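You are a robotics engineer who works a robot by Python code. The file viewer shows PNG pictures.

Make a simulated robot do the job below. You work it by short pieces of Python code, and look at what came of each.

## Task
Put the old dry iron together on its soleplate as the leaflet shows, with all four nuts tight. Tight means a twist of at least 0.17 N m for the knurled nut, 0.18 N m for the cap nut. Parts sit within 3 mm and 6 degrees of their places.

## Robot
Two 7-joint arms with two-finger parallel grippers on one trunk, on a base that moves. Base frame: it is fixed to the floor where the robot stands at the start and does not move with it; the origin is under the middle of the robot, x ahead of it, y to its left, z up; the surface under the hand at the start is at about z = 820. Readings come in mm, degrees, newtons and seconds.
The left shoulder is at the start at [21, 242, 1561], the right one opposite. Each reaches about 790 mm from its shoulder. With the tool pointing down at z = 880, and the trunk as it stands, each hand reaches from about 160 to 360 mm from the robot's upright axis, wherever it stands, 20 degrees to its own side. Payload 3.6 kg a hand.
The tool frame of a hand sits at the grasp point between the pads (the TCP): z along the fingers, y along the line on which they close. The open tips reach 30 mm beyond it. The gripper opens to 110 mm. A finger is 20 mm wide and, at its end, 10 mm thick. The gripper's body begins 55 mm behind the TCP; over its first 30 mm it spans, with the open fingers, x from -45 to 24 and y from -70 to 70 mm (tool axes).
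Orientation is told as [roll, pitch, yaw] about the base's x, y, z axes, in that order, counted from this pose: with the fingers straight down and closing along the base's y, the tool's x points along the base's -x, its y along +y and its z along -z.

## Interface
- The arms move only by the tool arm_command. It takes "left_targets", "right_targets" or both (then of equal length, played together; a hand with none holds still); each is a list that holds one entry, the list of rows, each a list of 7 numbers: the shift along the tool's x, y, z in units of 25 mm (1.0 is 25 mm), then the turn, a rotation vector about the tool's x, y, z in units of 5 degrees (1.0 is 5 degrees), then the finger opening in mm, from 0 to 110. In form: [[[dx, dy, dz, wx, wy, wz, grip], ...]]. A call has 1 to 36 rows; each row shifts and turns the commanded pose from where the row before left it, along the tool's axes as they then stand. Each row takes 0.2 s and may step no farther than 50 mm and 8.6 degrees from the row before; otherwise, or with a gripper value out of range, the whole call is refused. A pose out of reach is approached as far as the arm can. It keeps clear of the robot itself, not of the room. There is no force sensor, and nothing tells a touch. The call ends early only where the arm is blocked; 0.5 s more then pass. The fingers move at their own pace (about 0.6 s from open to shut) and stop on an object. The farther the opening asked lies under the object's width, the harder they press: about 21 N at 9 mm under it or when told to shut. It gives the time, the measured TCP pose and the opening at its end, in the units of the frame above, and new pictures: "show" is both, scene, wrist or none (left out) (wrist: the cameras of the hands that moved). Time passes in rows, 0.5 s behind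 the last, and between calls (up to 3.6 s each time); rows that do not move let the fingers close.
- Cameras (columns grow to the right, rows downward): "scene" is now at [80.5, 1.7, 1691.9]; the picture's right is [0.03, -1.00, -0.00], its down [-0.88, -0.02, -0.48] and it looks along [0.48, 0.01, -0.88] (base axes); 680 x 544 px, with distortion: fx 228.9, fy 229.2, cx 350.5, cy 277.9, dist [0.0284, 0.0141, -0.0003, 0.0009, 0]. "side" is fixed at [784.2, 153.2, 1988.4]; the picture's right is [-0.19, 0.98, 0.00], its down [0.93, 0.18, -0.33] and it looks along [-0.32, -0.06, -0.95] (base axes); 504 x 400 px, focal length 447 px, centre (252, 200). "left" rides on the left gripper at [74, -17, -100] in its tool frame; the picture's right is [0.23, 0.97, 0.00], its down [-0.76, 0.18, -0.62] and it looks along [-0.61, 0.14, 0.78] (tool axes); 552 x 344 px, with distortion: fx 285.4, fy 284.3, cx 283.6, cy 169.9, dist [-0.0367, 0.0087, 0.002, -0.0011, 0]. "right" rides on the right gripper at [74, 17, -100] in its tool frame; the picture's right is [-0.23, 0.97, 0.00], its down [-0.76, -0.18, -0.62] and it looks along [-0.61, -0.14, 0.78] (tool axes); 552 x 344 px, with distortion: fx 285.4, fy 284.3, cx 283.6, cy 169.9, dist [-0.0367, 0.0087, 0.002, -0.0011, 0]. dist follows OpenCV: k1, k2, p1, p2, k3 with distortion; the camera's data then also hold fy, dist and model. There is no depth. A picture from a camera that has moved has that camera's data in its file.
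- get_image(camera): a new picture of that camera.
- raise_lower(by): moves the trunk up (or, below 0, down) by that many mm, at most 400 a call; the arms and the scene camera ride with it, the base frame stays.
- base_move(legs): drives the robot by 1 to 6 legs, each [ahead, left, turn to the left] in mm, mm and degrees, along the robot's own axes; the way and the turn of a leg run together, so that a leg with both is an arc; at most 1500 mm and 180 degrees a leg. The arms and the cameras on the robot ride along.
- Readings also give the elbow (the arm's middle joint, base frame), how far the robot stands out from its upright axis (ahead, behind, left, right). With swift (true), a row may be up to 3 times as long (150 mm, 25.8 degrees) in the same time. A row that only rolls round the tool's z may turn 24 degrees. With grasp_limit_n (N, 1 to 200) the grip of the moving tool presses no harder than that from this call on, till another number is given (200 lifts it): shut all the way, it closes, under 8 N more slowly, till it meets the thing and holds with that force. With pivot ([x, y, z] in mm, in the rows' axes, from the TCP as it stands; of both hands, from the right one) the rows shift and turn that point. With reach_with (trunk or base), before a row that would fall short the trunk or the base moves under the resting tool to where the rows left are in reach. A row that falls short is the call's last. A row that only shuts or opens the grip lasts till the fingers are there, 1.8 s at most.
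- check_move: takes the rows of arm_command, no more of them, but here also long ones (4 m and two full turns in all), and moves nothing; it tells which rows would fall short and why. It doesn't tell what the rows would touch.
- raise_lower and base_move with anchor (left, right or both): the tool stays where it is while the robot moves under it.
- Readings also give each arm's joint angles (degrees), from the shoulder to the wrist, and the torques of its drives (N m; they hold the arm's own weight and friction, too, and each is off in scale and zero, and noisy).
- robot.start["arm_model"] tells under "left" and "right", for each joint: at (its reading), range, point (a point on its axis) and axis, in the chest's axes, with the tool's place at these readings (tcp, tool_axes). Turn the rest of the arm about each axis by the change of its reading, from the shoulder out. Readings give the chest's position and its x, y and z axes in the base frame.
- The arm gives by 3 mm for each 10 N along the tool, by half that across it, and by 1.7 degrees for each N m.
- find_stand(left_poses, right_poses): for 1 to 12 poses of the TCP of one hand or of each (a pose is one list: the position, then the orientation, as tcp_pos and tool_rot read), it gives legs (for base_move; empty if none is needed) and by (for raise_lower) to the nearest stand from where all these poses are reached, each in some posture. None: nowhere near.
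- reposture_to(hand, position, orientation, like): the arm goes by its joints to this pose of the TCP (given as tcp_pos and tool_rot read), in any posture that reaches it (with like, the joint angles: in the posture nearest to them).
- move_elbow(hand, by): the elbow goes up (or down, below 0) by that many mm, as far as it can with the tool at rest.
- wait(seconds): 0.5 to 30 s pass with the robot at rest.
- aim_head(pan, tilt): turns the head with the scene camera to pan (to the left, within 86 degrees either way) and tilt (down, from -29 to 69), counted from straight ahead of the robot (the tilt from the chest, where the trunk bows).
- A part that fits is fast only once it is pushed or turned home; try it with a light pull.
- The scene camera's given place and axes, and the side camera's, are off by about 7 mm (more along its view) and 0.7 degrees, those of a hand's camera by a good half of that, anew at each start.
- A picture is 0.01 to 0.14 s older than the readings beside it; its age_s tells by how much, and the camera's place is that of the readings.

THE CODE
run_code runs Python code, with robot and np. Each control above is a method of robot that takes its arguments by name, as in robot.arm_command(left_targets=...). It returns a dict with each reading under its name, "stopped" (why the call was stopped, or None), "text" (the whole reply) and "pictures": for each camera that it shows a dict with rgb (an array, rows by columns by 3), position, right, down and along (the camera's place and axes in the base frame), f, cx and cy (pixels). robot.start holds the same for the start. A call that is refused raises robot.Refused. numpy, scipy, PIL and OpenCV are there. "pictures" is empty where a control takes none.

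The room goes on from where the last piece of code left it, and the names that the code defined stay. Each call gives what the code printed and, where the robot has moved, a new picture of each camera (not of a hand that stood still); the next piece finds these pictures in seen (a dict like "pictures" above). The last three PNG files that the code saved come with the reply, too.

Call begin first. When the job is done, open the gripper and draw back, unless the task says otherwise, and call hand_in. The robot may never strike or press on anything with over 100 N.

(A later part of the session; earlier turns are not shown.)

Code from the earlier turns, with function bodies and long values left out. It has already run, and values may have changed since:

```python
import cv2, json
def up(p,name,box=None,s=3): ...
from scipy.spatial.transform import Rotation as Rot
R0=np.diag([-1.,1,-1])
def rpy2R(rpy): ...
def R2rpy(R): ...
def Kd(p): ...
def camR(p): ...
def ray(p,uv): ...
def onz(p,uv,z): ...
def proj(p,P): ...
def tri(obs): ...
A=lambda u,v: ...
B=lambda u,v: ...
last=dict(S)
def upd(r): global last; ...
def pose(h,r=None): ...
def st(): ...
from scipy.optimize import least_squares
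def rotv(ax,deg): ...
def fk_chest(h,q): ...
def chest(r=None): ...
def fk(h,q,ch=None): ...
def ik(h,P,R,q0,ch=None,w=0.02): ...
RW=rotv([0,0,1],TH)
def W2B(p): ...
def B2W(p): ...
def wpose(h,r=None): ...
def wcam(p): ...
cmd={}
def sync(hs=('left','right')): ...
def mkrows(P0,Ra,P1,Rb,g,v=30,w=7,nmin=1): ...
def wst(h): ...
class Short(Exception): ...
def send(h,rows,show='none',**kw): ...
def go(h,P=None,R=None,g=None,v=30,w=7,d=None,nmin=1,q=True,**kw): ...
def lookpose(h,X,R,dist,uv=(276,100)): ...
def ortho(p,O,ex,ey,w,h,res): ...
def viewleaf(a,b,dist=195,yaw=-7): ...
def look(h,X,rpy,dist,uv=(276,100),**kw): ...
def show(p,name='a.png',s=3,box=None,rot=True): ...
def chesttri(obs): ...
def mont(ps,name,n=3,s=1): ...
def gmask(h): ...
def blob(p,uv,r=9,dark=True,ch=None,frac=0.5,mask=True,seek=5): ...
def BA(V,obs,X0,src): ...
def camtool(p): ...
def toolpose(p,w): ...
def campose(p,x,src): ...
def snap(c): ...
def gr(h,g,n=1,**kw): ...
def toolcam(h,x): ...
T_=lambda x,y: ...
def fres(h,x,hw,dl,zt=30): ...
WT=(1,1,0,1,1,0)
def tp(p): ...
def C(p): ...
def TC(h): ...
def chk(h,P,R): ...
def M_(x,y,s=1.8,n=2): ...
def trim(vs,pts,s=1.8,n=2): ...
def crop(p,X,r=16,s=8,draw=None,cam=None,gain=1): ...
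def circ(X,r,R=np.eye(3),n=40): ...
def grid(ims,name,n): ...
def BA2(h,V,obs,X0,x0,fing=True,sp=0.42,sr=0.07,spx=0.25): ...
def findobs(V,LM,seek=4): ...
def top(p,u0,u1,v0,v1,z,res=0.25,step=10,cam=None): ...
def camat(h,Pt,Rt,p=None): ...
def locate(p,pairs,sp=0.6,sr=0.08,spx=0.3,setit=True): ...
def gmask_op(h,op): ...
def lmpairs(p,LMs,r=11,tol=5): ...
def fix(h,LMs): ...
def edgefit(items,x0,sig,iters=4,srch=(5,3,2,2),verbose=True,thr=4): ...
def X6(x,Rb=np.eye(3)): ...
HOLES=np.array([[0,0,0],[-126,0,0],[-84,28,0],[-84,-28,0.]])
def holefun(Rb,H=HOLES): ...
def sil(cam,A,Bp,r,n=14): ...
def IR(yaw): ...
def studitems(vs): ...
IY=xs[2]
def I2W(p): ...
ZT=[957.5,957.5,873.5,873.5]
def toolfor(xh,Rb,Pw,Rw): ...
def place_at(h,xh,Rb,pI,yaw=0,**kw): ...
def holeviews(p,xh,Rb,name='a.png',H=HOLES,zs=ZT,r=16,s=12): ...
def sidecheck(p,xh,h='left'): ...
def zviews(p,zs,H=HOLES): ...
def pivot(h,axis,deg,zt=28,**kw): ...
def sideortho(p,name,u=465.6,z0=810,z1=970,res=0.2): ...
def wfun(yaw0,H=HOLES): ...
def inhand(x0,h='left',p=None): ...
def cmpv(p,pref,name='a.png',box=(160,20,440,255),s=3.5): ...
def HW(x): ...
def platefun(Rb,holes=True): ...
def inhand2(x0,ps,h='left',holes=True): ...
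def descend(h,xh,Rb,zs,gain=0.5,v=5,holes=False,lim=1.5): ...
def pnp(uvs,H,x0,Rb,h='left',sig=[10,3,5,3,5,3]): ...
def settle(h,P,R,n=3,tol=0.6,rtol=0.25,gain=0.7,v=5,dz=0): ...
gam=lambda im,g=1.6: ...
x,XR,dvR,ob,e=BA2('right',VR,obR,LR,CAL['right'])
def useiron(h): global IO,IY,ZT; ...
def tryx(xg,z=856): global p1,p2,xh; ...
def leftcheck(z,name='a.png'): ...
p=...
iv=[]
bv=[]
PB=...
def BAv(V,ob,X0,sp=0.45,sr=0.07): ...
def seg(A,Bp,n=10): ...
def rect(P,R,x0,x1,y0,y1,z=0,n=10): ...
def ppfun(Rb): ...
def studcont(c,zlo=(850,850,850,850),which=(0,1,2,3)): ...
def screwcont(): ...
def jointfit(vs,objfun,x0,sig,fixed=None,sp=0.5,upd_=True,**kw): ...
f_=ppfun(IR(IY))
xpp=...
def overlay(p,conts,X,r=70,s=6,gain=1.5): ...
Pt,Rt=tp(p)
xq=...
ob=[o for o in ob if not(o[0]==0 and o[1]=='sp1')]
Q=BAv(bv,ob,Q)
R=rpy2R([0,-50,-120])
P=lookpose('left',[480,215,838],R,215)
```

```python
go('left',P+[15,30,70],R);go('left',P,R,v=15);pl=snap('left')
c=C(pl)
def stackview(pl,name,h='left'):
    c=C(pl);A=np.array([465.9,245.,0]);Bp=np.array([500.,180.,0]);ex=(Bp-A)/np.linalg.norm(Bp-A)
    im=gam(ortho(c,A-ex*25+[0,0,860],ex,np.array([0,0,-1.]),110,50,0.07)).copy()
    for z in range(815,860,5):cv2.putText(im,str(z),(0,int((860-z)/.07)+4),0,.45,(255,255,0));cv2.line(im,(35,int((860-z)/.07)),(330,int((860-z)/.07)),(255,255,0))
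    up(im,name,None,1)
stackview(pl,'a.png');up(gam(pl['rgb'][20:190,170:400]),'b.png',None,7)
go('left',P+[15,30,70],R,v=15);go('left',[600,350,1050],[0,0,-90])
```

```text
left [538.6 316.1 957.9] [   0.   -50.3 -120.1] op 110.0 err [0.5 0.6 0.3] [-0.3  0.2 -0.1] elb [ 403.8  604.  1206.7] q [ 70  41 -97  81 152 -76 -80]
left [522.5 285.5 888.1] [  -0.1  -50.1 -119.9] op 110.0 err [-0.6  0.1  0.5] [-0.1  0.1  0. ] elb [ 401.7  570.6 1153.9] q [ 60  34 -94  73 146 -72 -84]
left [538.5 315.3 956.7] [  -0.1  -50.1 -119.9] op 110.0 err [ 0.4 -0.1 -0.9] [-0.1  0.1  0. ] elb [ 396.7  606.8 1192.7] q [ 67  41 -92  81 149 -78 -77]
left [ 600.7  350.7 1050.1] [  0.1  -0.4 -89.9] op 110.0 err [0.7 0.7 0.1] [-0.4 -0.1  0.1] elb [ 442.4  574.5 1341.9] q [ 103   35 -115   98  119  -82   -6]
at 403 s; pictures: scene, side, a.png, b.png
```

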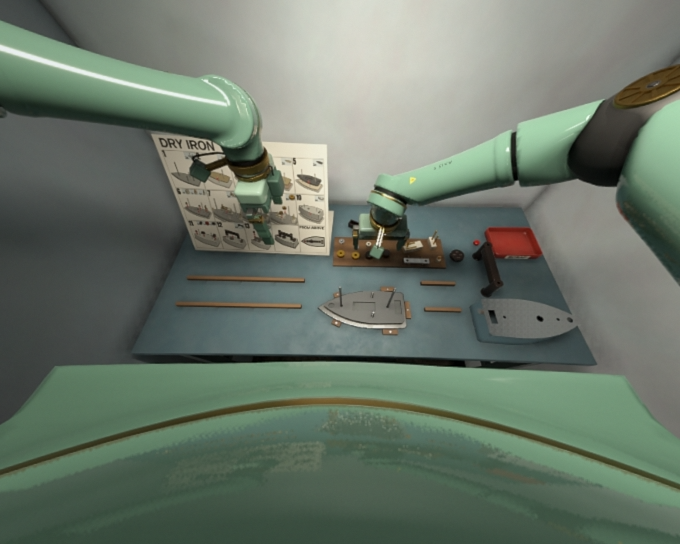

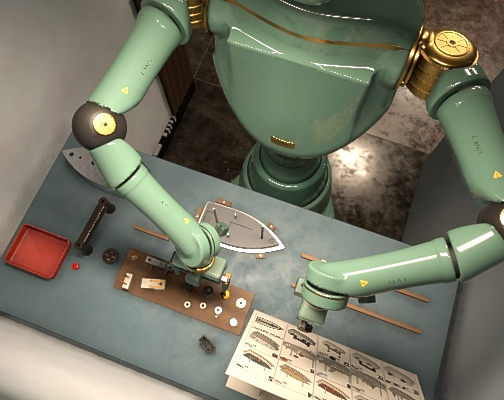

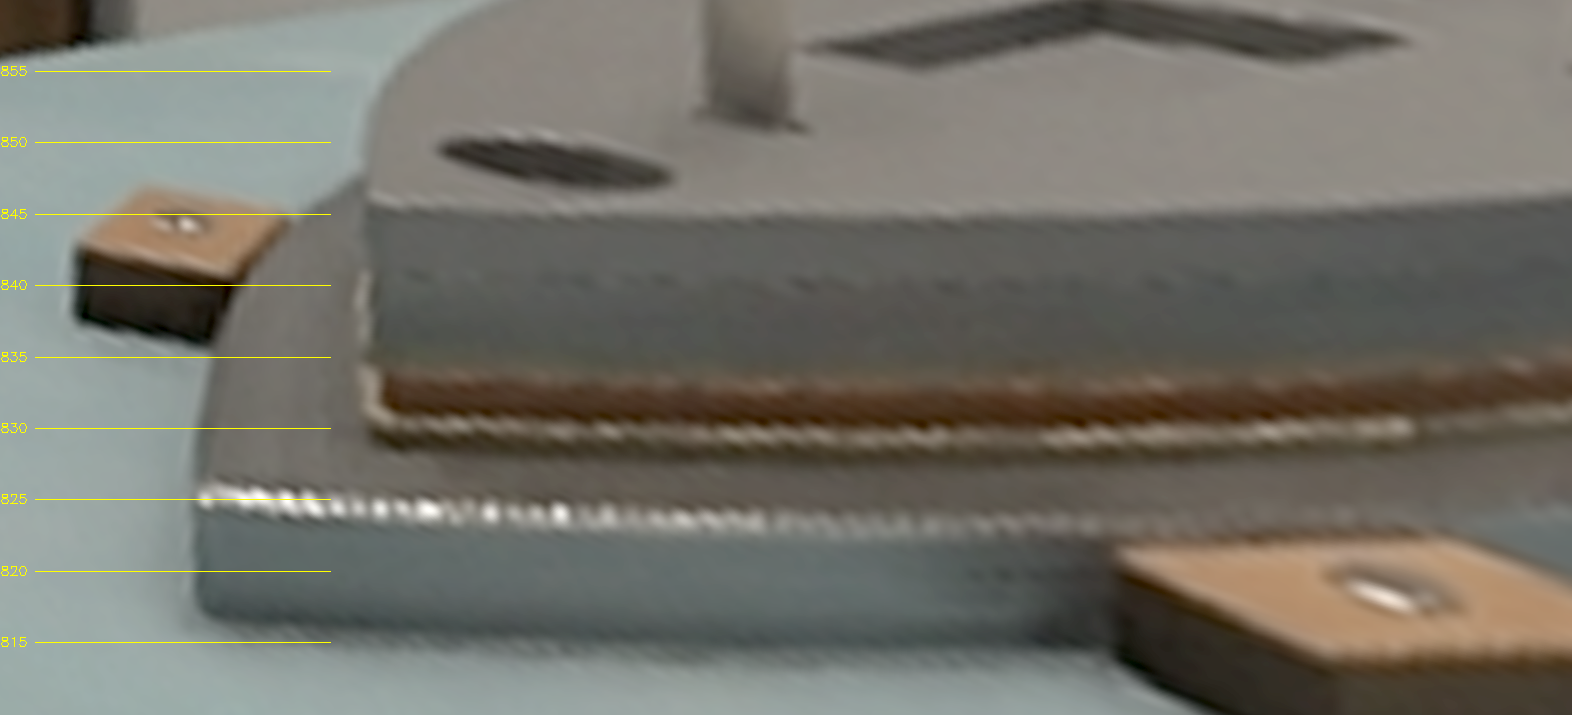

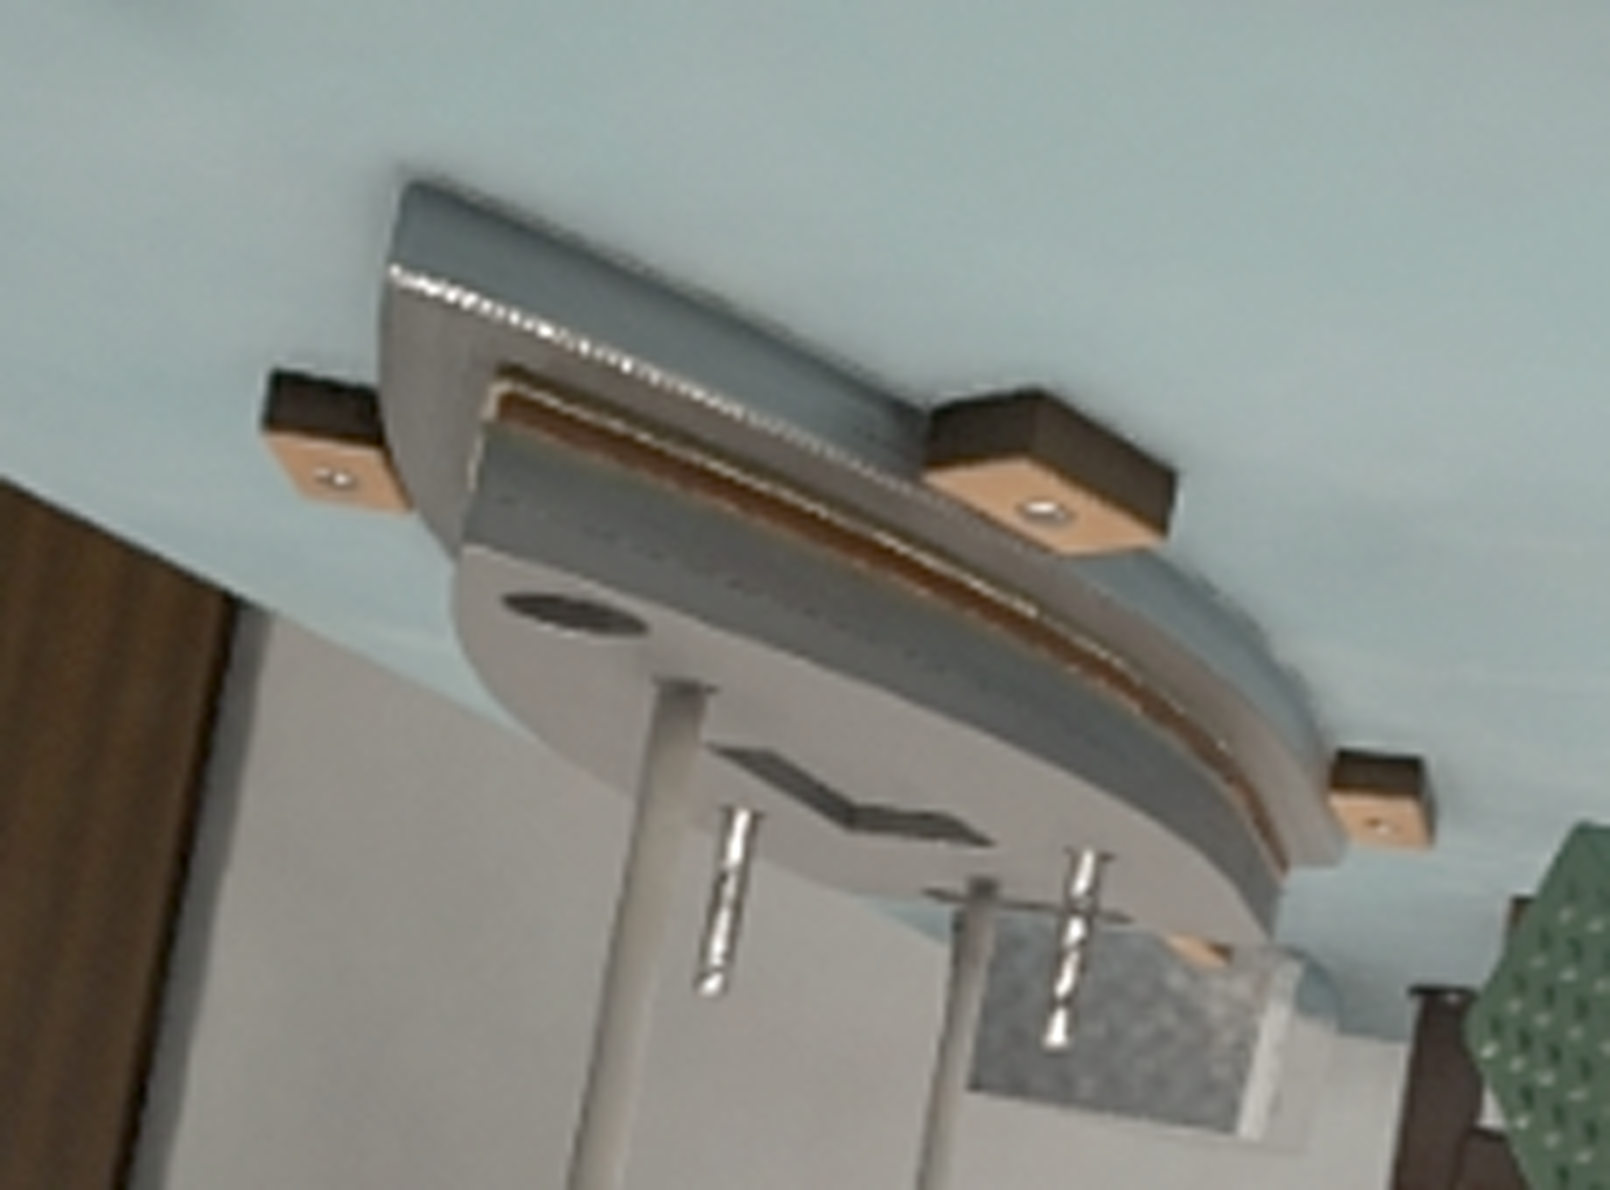

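```python
xpp=np.array([466.15,195.4,846.1,0,0,0,3.7,0.1])
def cylcont(c,P,R,r,hgt,ri=None,bottom=True,sides=True):
    """P: top centre, R[:,2]: up"""
    up_=R[:,2];o=[(circ(P,r,R,36)[:-1],None)]
    if ri:o.append((circ(P,ri,R,20)[:-1],None))
    if sides:o+=sil(c,P-up_*hgt*.12,P-up_*hgt*.88,r,6)
    if bottom:
        d=R.T@(c['position']-P);a0=np.arctan2(d[1],d[0]);a=a0+np.linspace(-1.3,1.3,14)
        o.append((P-up_*hgt+np.c_[r*np.cos(a),r*np.sin(a),0*a]@R.T,None))
    return o
I3=np.eye(3)
def spf(x,c):return cylcont(c,np.r_[x[0:2],x[4]],I3,x[5],x[6],x[7])+cylcont(c,np.r_[x[2:4],x[4]],I3,x[5],x[6],x[7])
xsp=jointfit(bv[3:6],spf,[690.4,77.9,679.7,116.1,840.6,7,12,3.5],[2,2,2,2,1,1,2,.5],sp=0.15,srch=(3,2,1.5,1))
grid([overlay(p,spf(xsp,C(p)),np.r_[xsp[2*j:2*j+2],836],24,10) for j in(0,1) for p in bv[3:6]],'a.png',3)
go('right',[680,90,930],[0,0,-100]);go('right',[xsp[0],xsp[1],890],[0,0,-180],g=28);p=snap('right');show(p,'b.png',2.5)
```

```text
jointfit [690.44, 77.92, 679.59, 115.84, 841.52, 7.48, 12.28, 3.48] views [-0.0, 0.1, -0.0, 0.1, 0.0, 0.9, -0.0, -0.2, -0.0]
right [680.1  87.3 931. ] [  -0.1   -0.2 -100.3] op 109.7 err [ 0.1 -2.7  1. ] [-0.2  0.1 -0.3] elb [ 476.6  -81.5 1244.1] q [  84    8 -114   54 -104   75  -55]
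right [690.7  76.2 889.3] [  0.2  -0.1 179.8] op 27.7 err [ 0.3 -1.7 -0.7] [-0.2  0.1 -0.2] elb [ 467.4  -59.7 1207.4] q [  76    4 -110   40 -106   75   17]
at 409 s; pictures: scene, right, side, a.png, b.png
```

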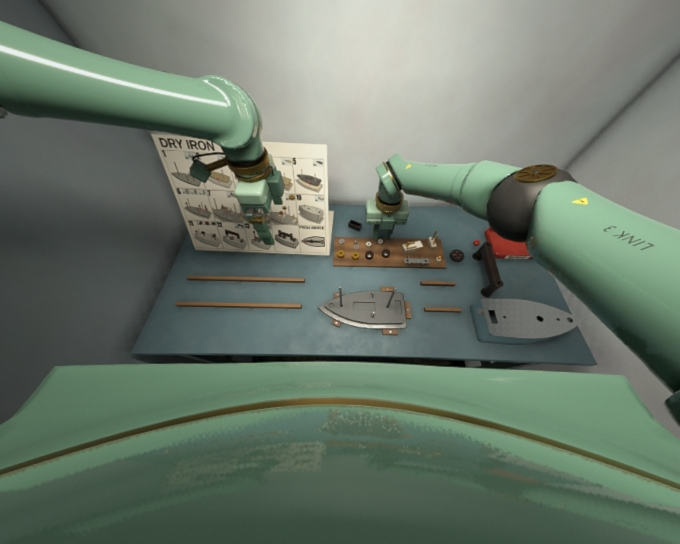

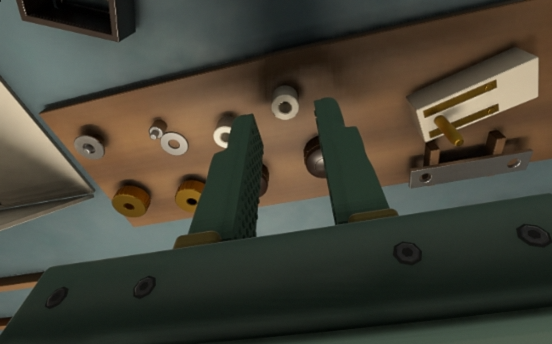

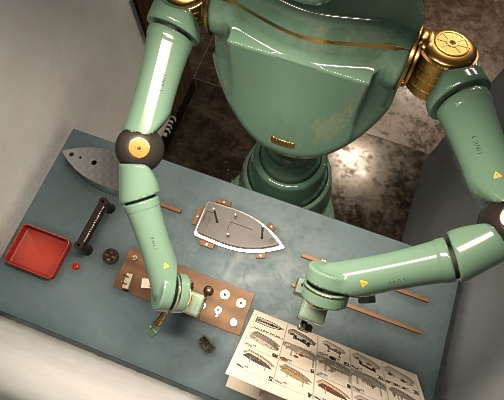

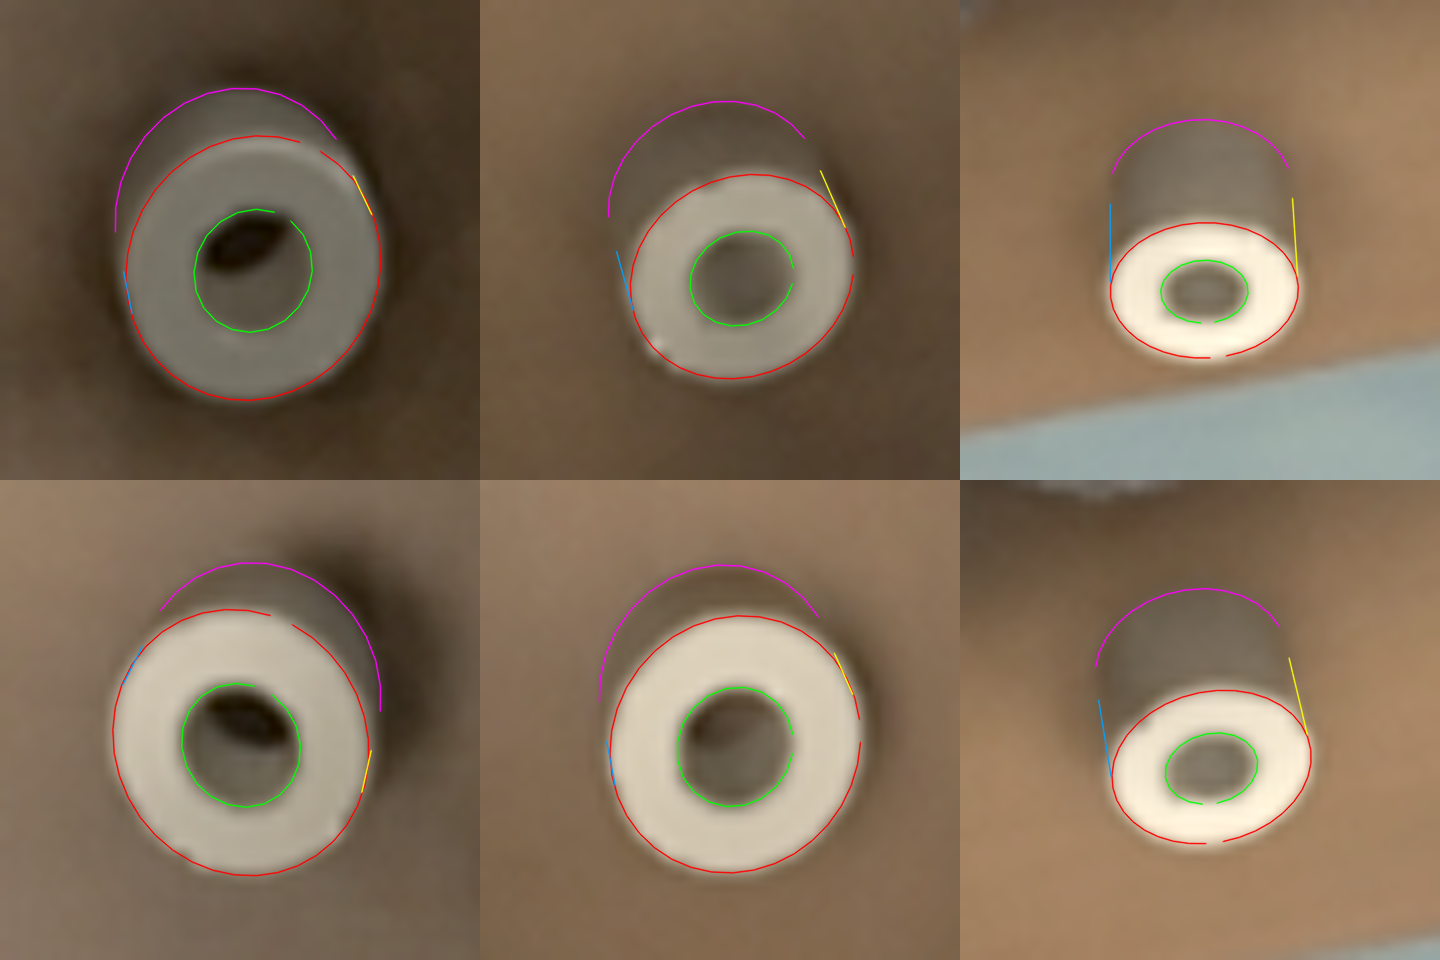

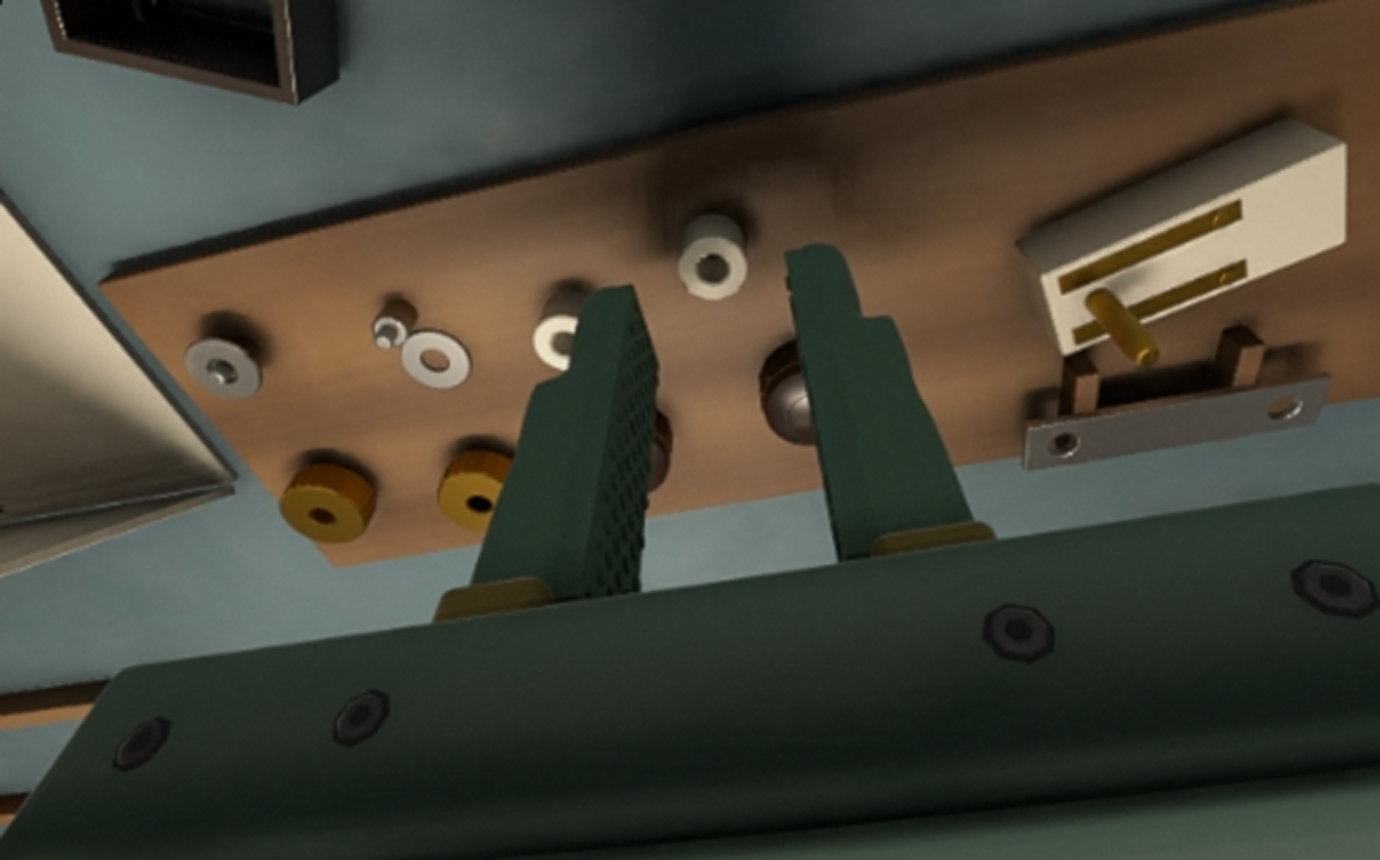

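```python
import inspect
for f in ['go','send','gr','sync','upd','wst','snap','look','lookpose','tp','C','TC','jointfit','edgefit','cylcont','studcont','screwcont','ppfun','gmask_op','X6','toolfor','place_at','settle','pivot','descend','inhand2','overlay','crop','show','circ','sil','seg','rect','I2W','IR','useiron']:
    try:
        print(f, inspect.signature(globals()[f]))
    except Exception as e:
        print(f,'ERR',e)
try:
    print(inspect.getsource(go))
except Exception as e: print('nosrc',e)
print(st())
p=snap('right'); show(p,'r0',2)
```

```text
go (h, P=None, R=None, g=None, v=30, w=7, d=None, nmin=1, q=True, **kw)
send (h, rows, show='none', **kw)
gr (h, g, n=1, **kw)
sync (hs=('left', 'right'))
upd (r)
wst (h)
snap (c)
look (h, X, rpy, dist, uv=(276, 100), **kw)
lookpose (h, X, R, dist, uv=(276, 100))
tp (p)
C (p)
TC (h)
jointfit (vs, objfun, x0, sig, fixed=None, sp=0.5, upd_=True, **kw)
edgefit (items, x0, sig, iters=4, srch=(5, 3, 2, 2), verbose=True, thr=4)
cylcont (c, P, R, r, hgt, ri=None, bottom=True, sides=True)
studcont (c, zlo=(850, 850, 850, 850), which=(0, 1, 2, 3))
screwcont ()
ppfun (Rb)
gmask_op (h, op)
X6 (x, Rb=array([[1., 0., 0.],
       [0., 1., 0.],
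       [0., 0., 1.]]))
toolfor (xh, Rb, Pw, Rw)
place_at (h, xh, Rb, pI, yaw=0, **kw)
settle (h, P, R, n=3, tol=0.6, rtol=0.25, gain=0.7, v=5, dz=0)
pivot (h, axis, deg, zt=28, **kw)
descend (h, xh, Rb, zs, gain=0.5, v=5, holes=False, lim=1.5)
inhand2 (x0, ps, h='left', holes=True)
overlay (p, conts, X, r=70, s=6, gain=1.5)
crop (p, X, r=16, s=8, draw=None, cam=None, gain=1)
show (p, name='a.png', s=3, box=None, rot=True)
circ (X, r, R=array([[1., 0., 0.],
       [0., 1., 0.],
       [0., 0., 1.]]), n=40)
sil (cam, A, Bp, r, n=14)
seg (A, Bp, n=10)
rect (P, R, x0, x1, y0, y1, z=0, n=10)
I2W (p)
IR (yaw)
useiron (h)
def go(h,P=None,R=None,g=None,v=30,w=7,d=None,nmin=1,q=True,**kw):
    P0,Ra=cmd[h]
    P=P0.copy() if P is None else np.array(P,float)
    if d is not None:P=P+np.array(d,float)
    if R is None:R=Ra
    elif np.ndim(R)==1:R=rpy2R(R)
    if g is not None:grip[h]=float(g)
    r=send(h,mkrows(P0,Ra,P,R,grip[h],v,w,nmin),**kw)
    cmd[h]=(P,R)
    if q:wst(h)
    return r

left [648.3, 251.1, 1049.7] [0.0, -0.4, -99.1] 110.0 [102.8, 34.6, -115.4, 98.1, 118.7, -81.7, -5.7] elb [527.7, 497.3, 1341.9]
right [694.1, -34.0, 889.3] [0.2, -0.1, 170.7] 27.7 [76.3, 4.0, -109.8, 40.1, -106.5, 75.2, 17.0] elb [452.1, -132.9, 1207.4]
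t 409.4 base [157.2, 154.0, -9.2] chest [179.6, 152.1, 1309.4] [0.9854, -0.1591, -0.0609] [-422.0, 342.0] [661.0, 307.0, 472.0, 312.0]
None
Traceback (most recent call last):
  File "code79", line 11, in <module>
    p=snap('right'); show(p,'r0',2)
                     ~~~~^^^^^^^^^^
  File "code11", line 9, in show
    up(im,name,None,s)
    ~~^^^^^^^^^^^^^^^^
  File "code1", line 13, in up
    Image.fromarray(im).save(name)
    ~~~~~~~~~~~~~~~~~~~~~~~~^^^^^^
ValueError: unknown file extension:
at 409 s; pictures: none, as the robot has not moved
```

```python
show(p,'r0.png',2)
```

```text
at 409 s; pictures: r0.png
```

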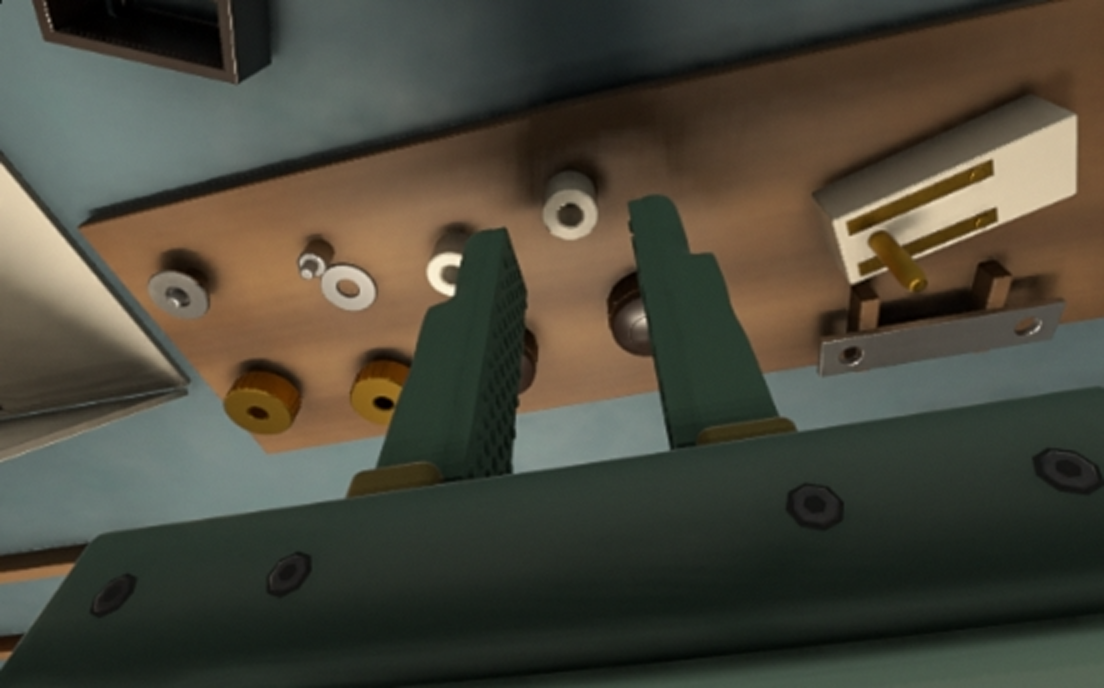

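```python
print(xsp, R0, cmd['right'][0], tp(p)[0])
```

```text
[690.4  77.9 679.6 115.8 841.5   7.5  12.3   3.5] [[-1.  0.  0.]
 [ 0.  1.  0.]
 [ 0.  0. -1.]] [690.4  77.9 890. ] [690.4  76.5 889.6]
at 409 s; pictures: none, as the robot has not moved
```

```python
h='right'
def fitcylW(p,X,r,hg,ri,sz=0.3):
    c=C(p)
    x=edgefit([(p['rgb'],c,gmask_op(p['hand'],p['op']),lambda x:cylcont(c,x[:3],np.eye(3),r,hg,ri))],X,[3,3,sz],srch=(4,2,1.5,1.5),verbose=False)
    P,R=tp(p);print('cyl W',x.round(2).tolist(),'tool',(R.T@(x-P)).round(2).tolist());return x
R=rpy2R([0,0,-180])
p=settle(h,np.array([690.4,77.9,875]),R,n=2,v=8)
x=fitcylW(p,[690.4,77.9,841.5],7.5,12.3,3.5)
a=overlay(p,cylcont(C(p),x,np.eye(3),7.5,12.3,3.5),x,60,6)
up(a,'a.png',None,1);wst(h)
```

```text
settle [-0.05, -1.86, -0.16] [-0.23, 0.18, 0.02]
 settle [-0.47, -0.3, -1.25] [-0.18, 0.17, 0.01]
cyl W [690.38, 77.64, 839.92] tool [0.55, -0.15, 33.83]
right [690.3  77.8 873.8] [  0.3  -0.1 179.9] op 27.7 err [-0.1 -0.1 -1.2] [-0.3  0.1 -0.1] elb [ 463.9  -48.5 1196. ] q [  74    2 -110   35 -106   74   15]
at 411 s; pictures: scene, right, side, a.png
```

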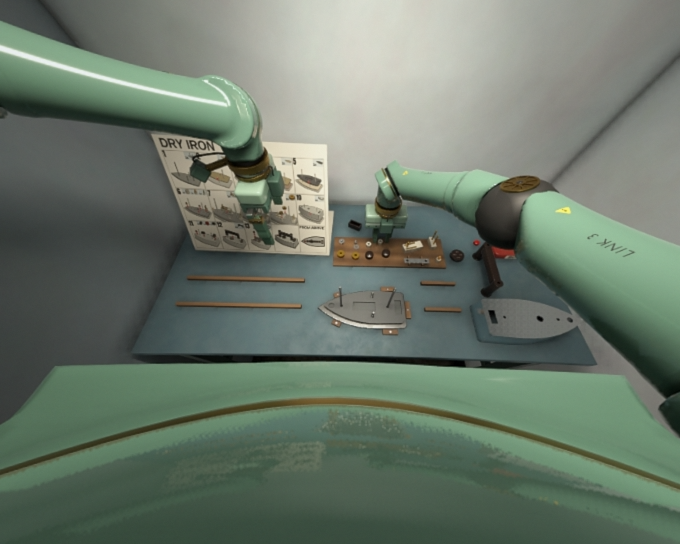

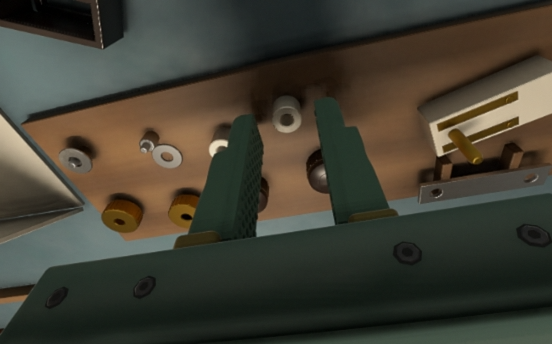

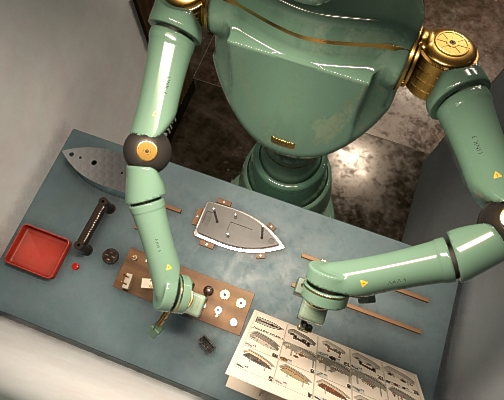

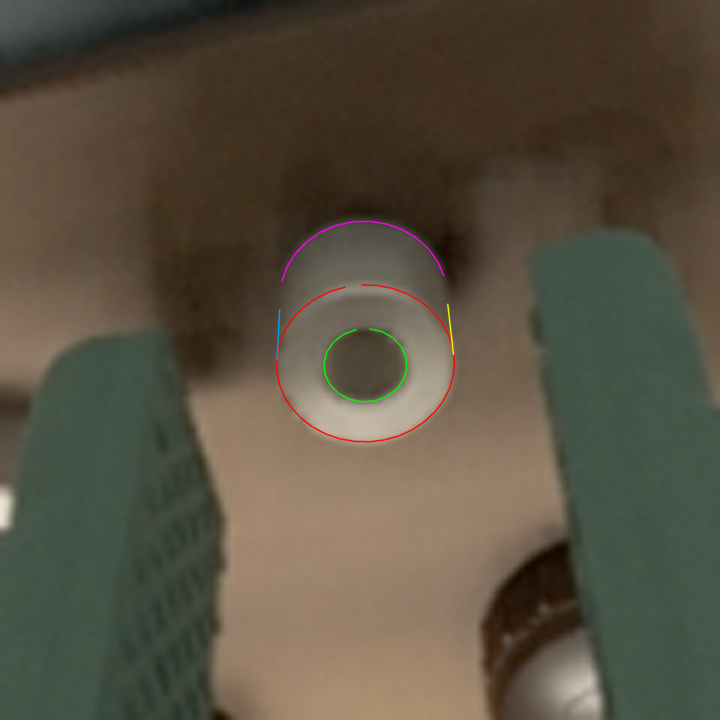

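```python
go(h,d=[0.3,0,-12],v=6)
gr(h,0,grasp_limit_n=200)
p1=snap(h)
go(h,d=[0,0,20],v=5);go(h,d=[0,0,40],v=20)
p2=snap(h)
def inhandcyl(ps,x0,r,hg,ri,sig=[3,1,3,3,3,.01],**kw):
    h=ps[0]['hand'];c=TC(h)
    fun=lambda x:cylcont(c,*X6(x,R0),r,hg,ri,**kw)
    x=edgefit([(p['rgb'],c,gmask_op(h,p['op']),fun) for p in ps],x0,sig,srch=(4,2,1.5,1.5))
    return x,crop(ps[-1],x[:3],45,8,[a for a,_ in fun(x)],cam=c,gain=1.3)
xh,a=inhandcyl([p2],[0,0,21,0,0,0],7.5,12.3,3.5)
grid([a,crop(p1,xh[:3],45,8,cam=TC(h),gain=1.3)],'a.png',2)
```

```text
right [690.   78.4 862.1] [  0.3  -0.1 180. ] op 27.7 err [-0.7  0.5 -0.9] [-0.3  0.1  0. ] elb [ 461.   -34.4 1184.6] q [  72    0 -109   30 -105   73   12]
opening 13.6
right [691.1  77.7 882.7] [ -0.2   0.1 180. ] op 13.6 err [ 0.4 -0.2 -0.3] [ 0.2 -0.1  0. ] elb [ 464.9  -54.7 1197.5] q [  75    3 -110   38 -106   74   16]
right [689.   77.  923.3] [ -0.2   0.1 180. ] op 13.6 err [-1.7 -0.9  0.3] [ 0.2 -0.1  0. ] elb [ 474.5  -78.8 1230.2] q [  81    8 -110   49 -107   77   21]
edgefit [0.66, 0.13, 19.93, -1.25, 3.4, 0.0] n 41 med 0.2 sd [0.48, 0.14, 0.83, 1.25, 0.74, 0.01]
at 414 s; pictures: scene, right, side, a.png
```

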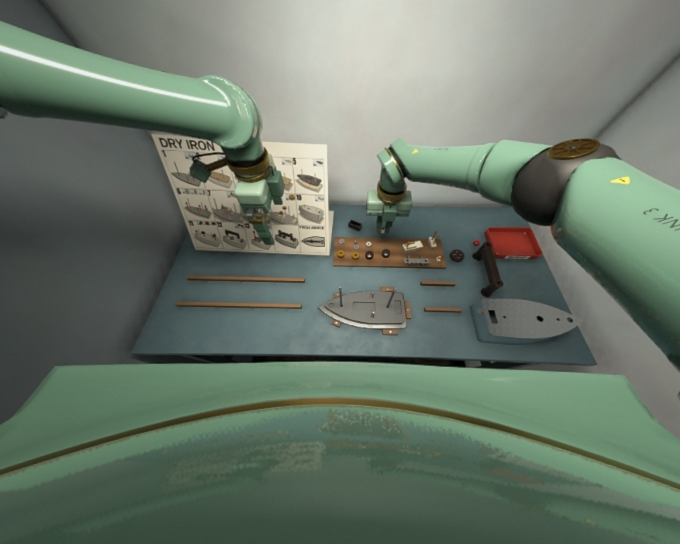

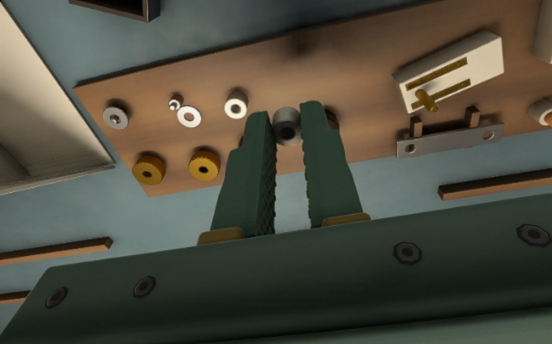

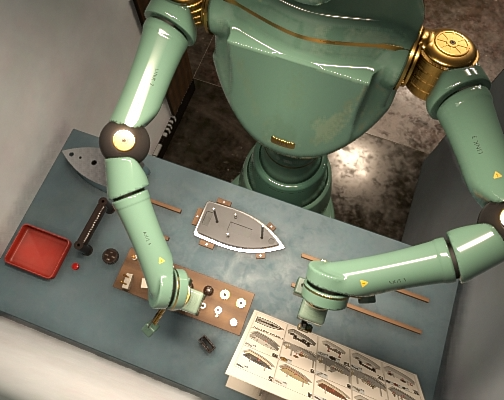

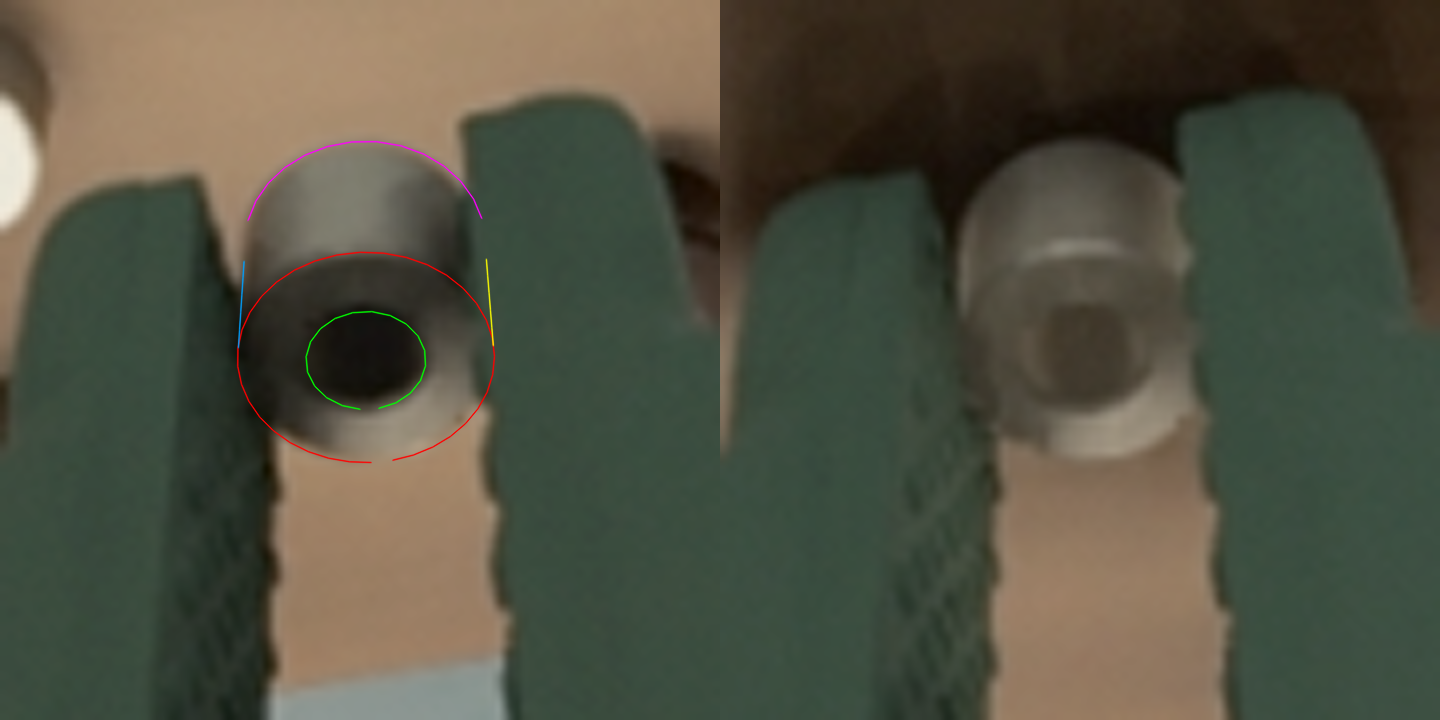

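```python
def ironfix(p,pp=True,which=(0,1,2,3),zlo=(850,850,850,850),extra=None,mask=None,sp=1.5,**kw):
    c=C(p);fx=studcont(c,zlo,which)+screwcont()+(ppfun(IR(IY))(xpp) if pp else [])+(extra(c) if extra else [])
    m=gmask_op(p['hand'],p['op'])
    if mask is not None:m=m|mask
    x=edgefit([(p['rgb'],c,m,lambda x:[(a-x[:3],po) for a,po in fx])],np.zeros(3),[sp]*3,verbose=False,**kw)
    P,R=tp(p);p['tp',WT]=(P+x,R);print('ironfix',x.round(2).tolist(),'tool-cmd',(P+x-p['cmd'][0]).round(2).tolist(),np.degrees(Rot.from_matrix(R@p['cmd'][1].T).as_rotvec()).round(2).tolist());return fx
def cylmask(h,P,R,r,hg):
    m=np.zeros((344,552),np.uint8);pts=np.vstack([circ(P,r,R),circ(P-R[:,2]*hg,r,R)])
    cv2.fillConvexPoly(m,cv2.convexHull(proj(TC(h),pts).round().astype(np.int32)),1);return m
go(h,[690,77,1020],v=25)
S1=I2W(HOLES[2]);S2=I2W(HOLES[3]);print(S1,S2,HOLES)
far=S1 if S1[0]>S2[0] else S2;near=S2 if S1[0]>S2[0] else S1
go(h,[560,100,1020],[0,0,-225],v=20,w=6)
go(h,far+[0,0,1020],[0,0,IY-360],v=20,w=6)
go(h,far+[0,0,935],v=15)
p=snap(h)
xh,a=inhandcyl([p],[0.5,0,21,0,0,0],7.5,12.3,3.5,sig=[2,1,.7,1,1,.01])
fx=ironfix(p,mask=cylmask(h,*X6(xh,R0),8,12.3))
up(overlay(p,fx,far+[0,0,860],130,4),'a.png',None,1);up(a,'b.png',None,.6)
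```

```text
right [ 686.3   76.5 1020.7] [ -0.2   0.1 180. ] op 13.6 err [-3.7 -0.5  0.7] [ 0.2 -0.1  0. ] elb [ 479.3 -110.9 1292.3] q [  93   13 -110   63 -106   86   24]
[437.7 111.9   0. ] [493.7 111.5   0. ] [[   0.    0.    0.]
 [-126.    0.    0.]
 [ -84.   28.    0.]
 [ -84.  -28.    0.]]
right [ 559.4   98.5 1019.5] [ -0.1   0.2 135. ] op 13.5 err [-0.6 -1.5 -0.5] [-0.1 -0.2  0. ] elb [ 470.9 -164.9 1294.6] q [  92   24 -106  100 -120   88   97]
right [ 493.2  112.6 1019.4] [ 0.   0.1 89.4] op 13.5 err [-0.5  1.1 -0.6] [-0.1  0.  -0.2] elb [ 463.7 -171.9 1268.9] q [  87   25 -101  114 -130   95  152]
right [492.6 112.2 933.2] [ 0.1  0.1 89.7] op 13.5 err [-1.1  0.7 -1.8] [-0.1  0.1  0.1] elb [ 454.3 -162.5 1213.2] q [  77   23 -106  106 -137   88  152]
edgefit [0.34, 0.38, 21.05, 0.2, 2.83, -0.0] n 37 med 0.26 sd [0.33, 0.15, 0.59, 0.93, 0.8, 0.01]
ironfix [0.38, -0.31, -1.15] tool-cmd [-0.17, 0.72, -2.19] [-0.03, 0.1, 0.13]
at 421 s; pictures: scene, right, side, a.png, b.png
```

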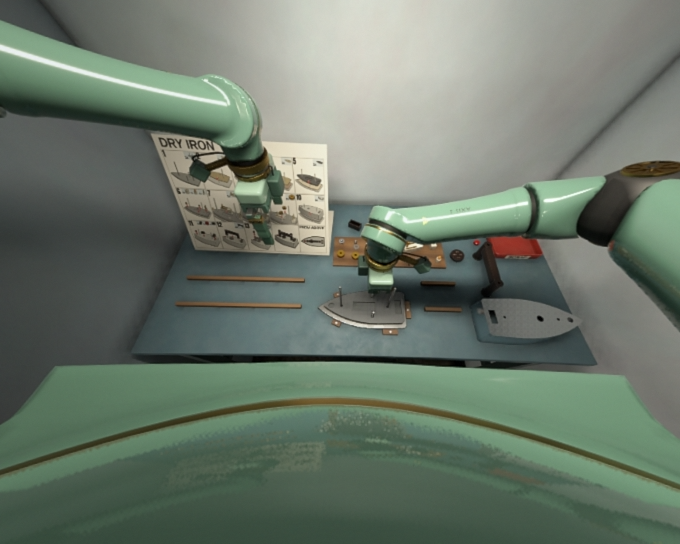

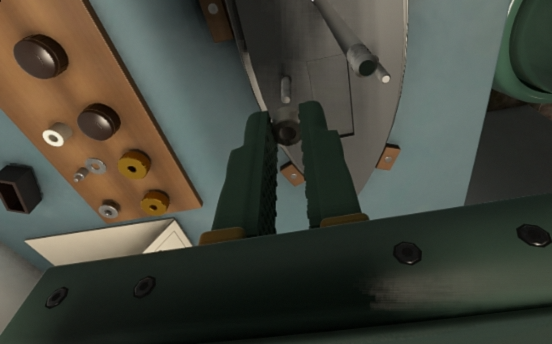

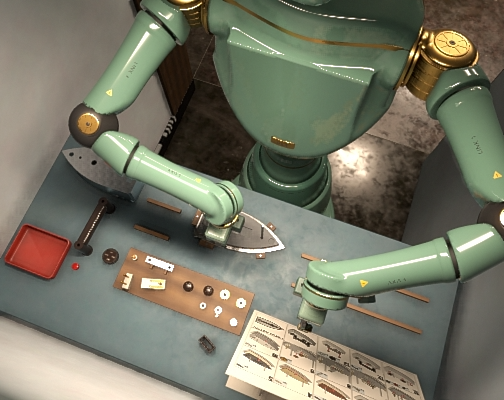

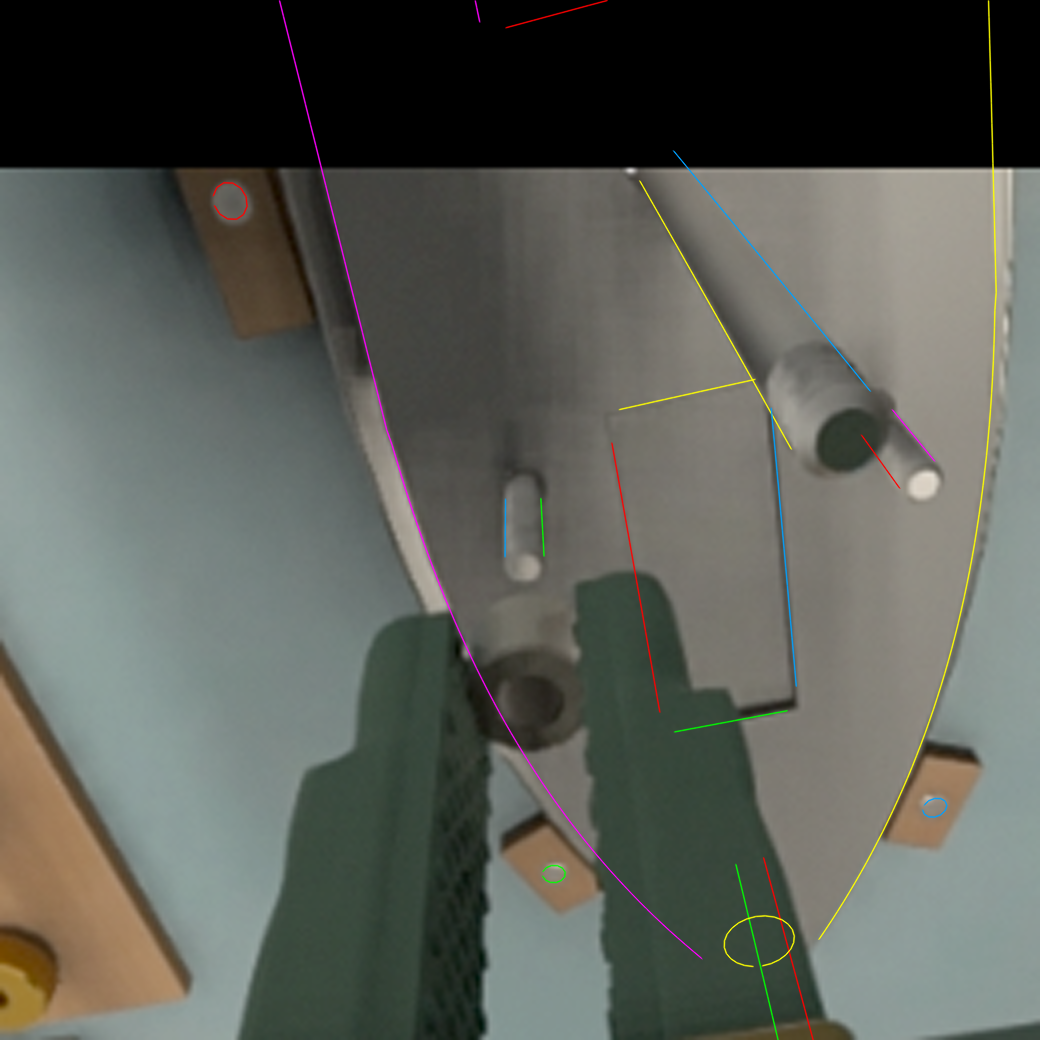

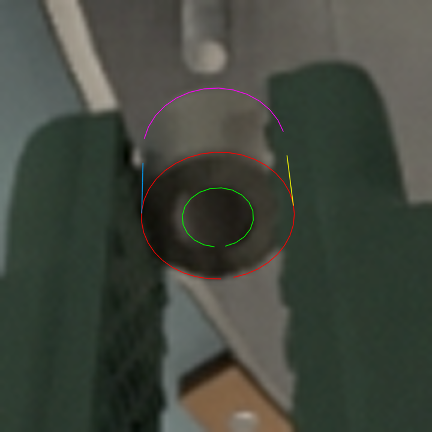

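```python
def servo(h,P,R,mask=None,n=2,tol=0.45,gain=0.8,v=5,fixf=None,**kw):
    for i in range(n):
        go(h,P,R,v=v,q=False);p=snap(h);fx=(fixf or ironfix)(p,mask=mask,**kw);Pm,Rm=tp(p);e=Pm-P;er=Rot.from_matrix(Rm@R.T).as_rotvec()
        if np.abs(e[:2]).max()<tol and abs(e[2])<2*tol:break
        cmd[h]=(P+gain*e,Rot.from_rotvec(0.5*er).as_matrix()@R)
    p['fx']=fx;return p
R=rpy2R([0,0,IY]);msk=cylmask(h,*X6(xh,R0),8,12.3)
T=far-R@[0.3,0.3,0]
p=servo(h,T+[0,0,918],R,msk,n=1)
p=servo(h,T+[0,0,912],R,msk,n=2)
P_,R_=tp(p);print('stud tip in tool',R_.T@(far+[0,0,875]-P_))
up(overlay(p,p['fx'],far+[0,0,865],70,7),'a.png',None,1)
```

```text
ironfix [0.75, 1.26, -0.76] tool-cmd [-0.7, 1.71, -1.81] [-0.08, 0.08, 0.13]
ironfix [0.52, 0.9, -0.65] tool-cmd [0.98, -0.24, -0.14] [-0.07, 0.03, 0.1]
ironfix [0.06, 0.99, -1.41] tool-cmd [0.07, 0.74, -0.51] [-0.06, -0.0, 0.09]
stud tip in tool [ 1.   0.4 36.5]
at 424 s; pictures: scene, right, side, a.png
```

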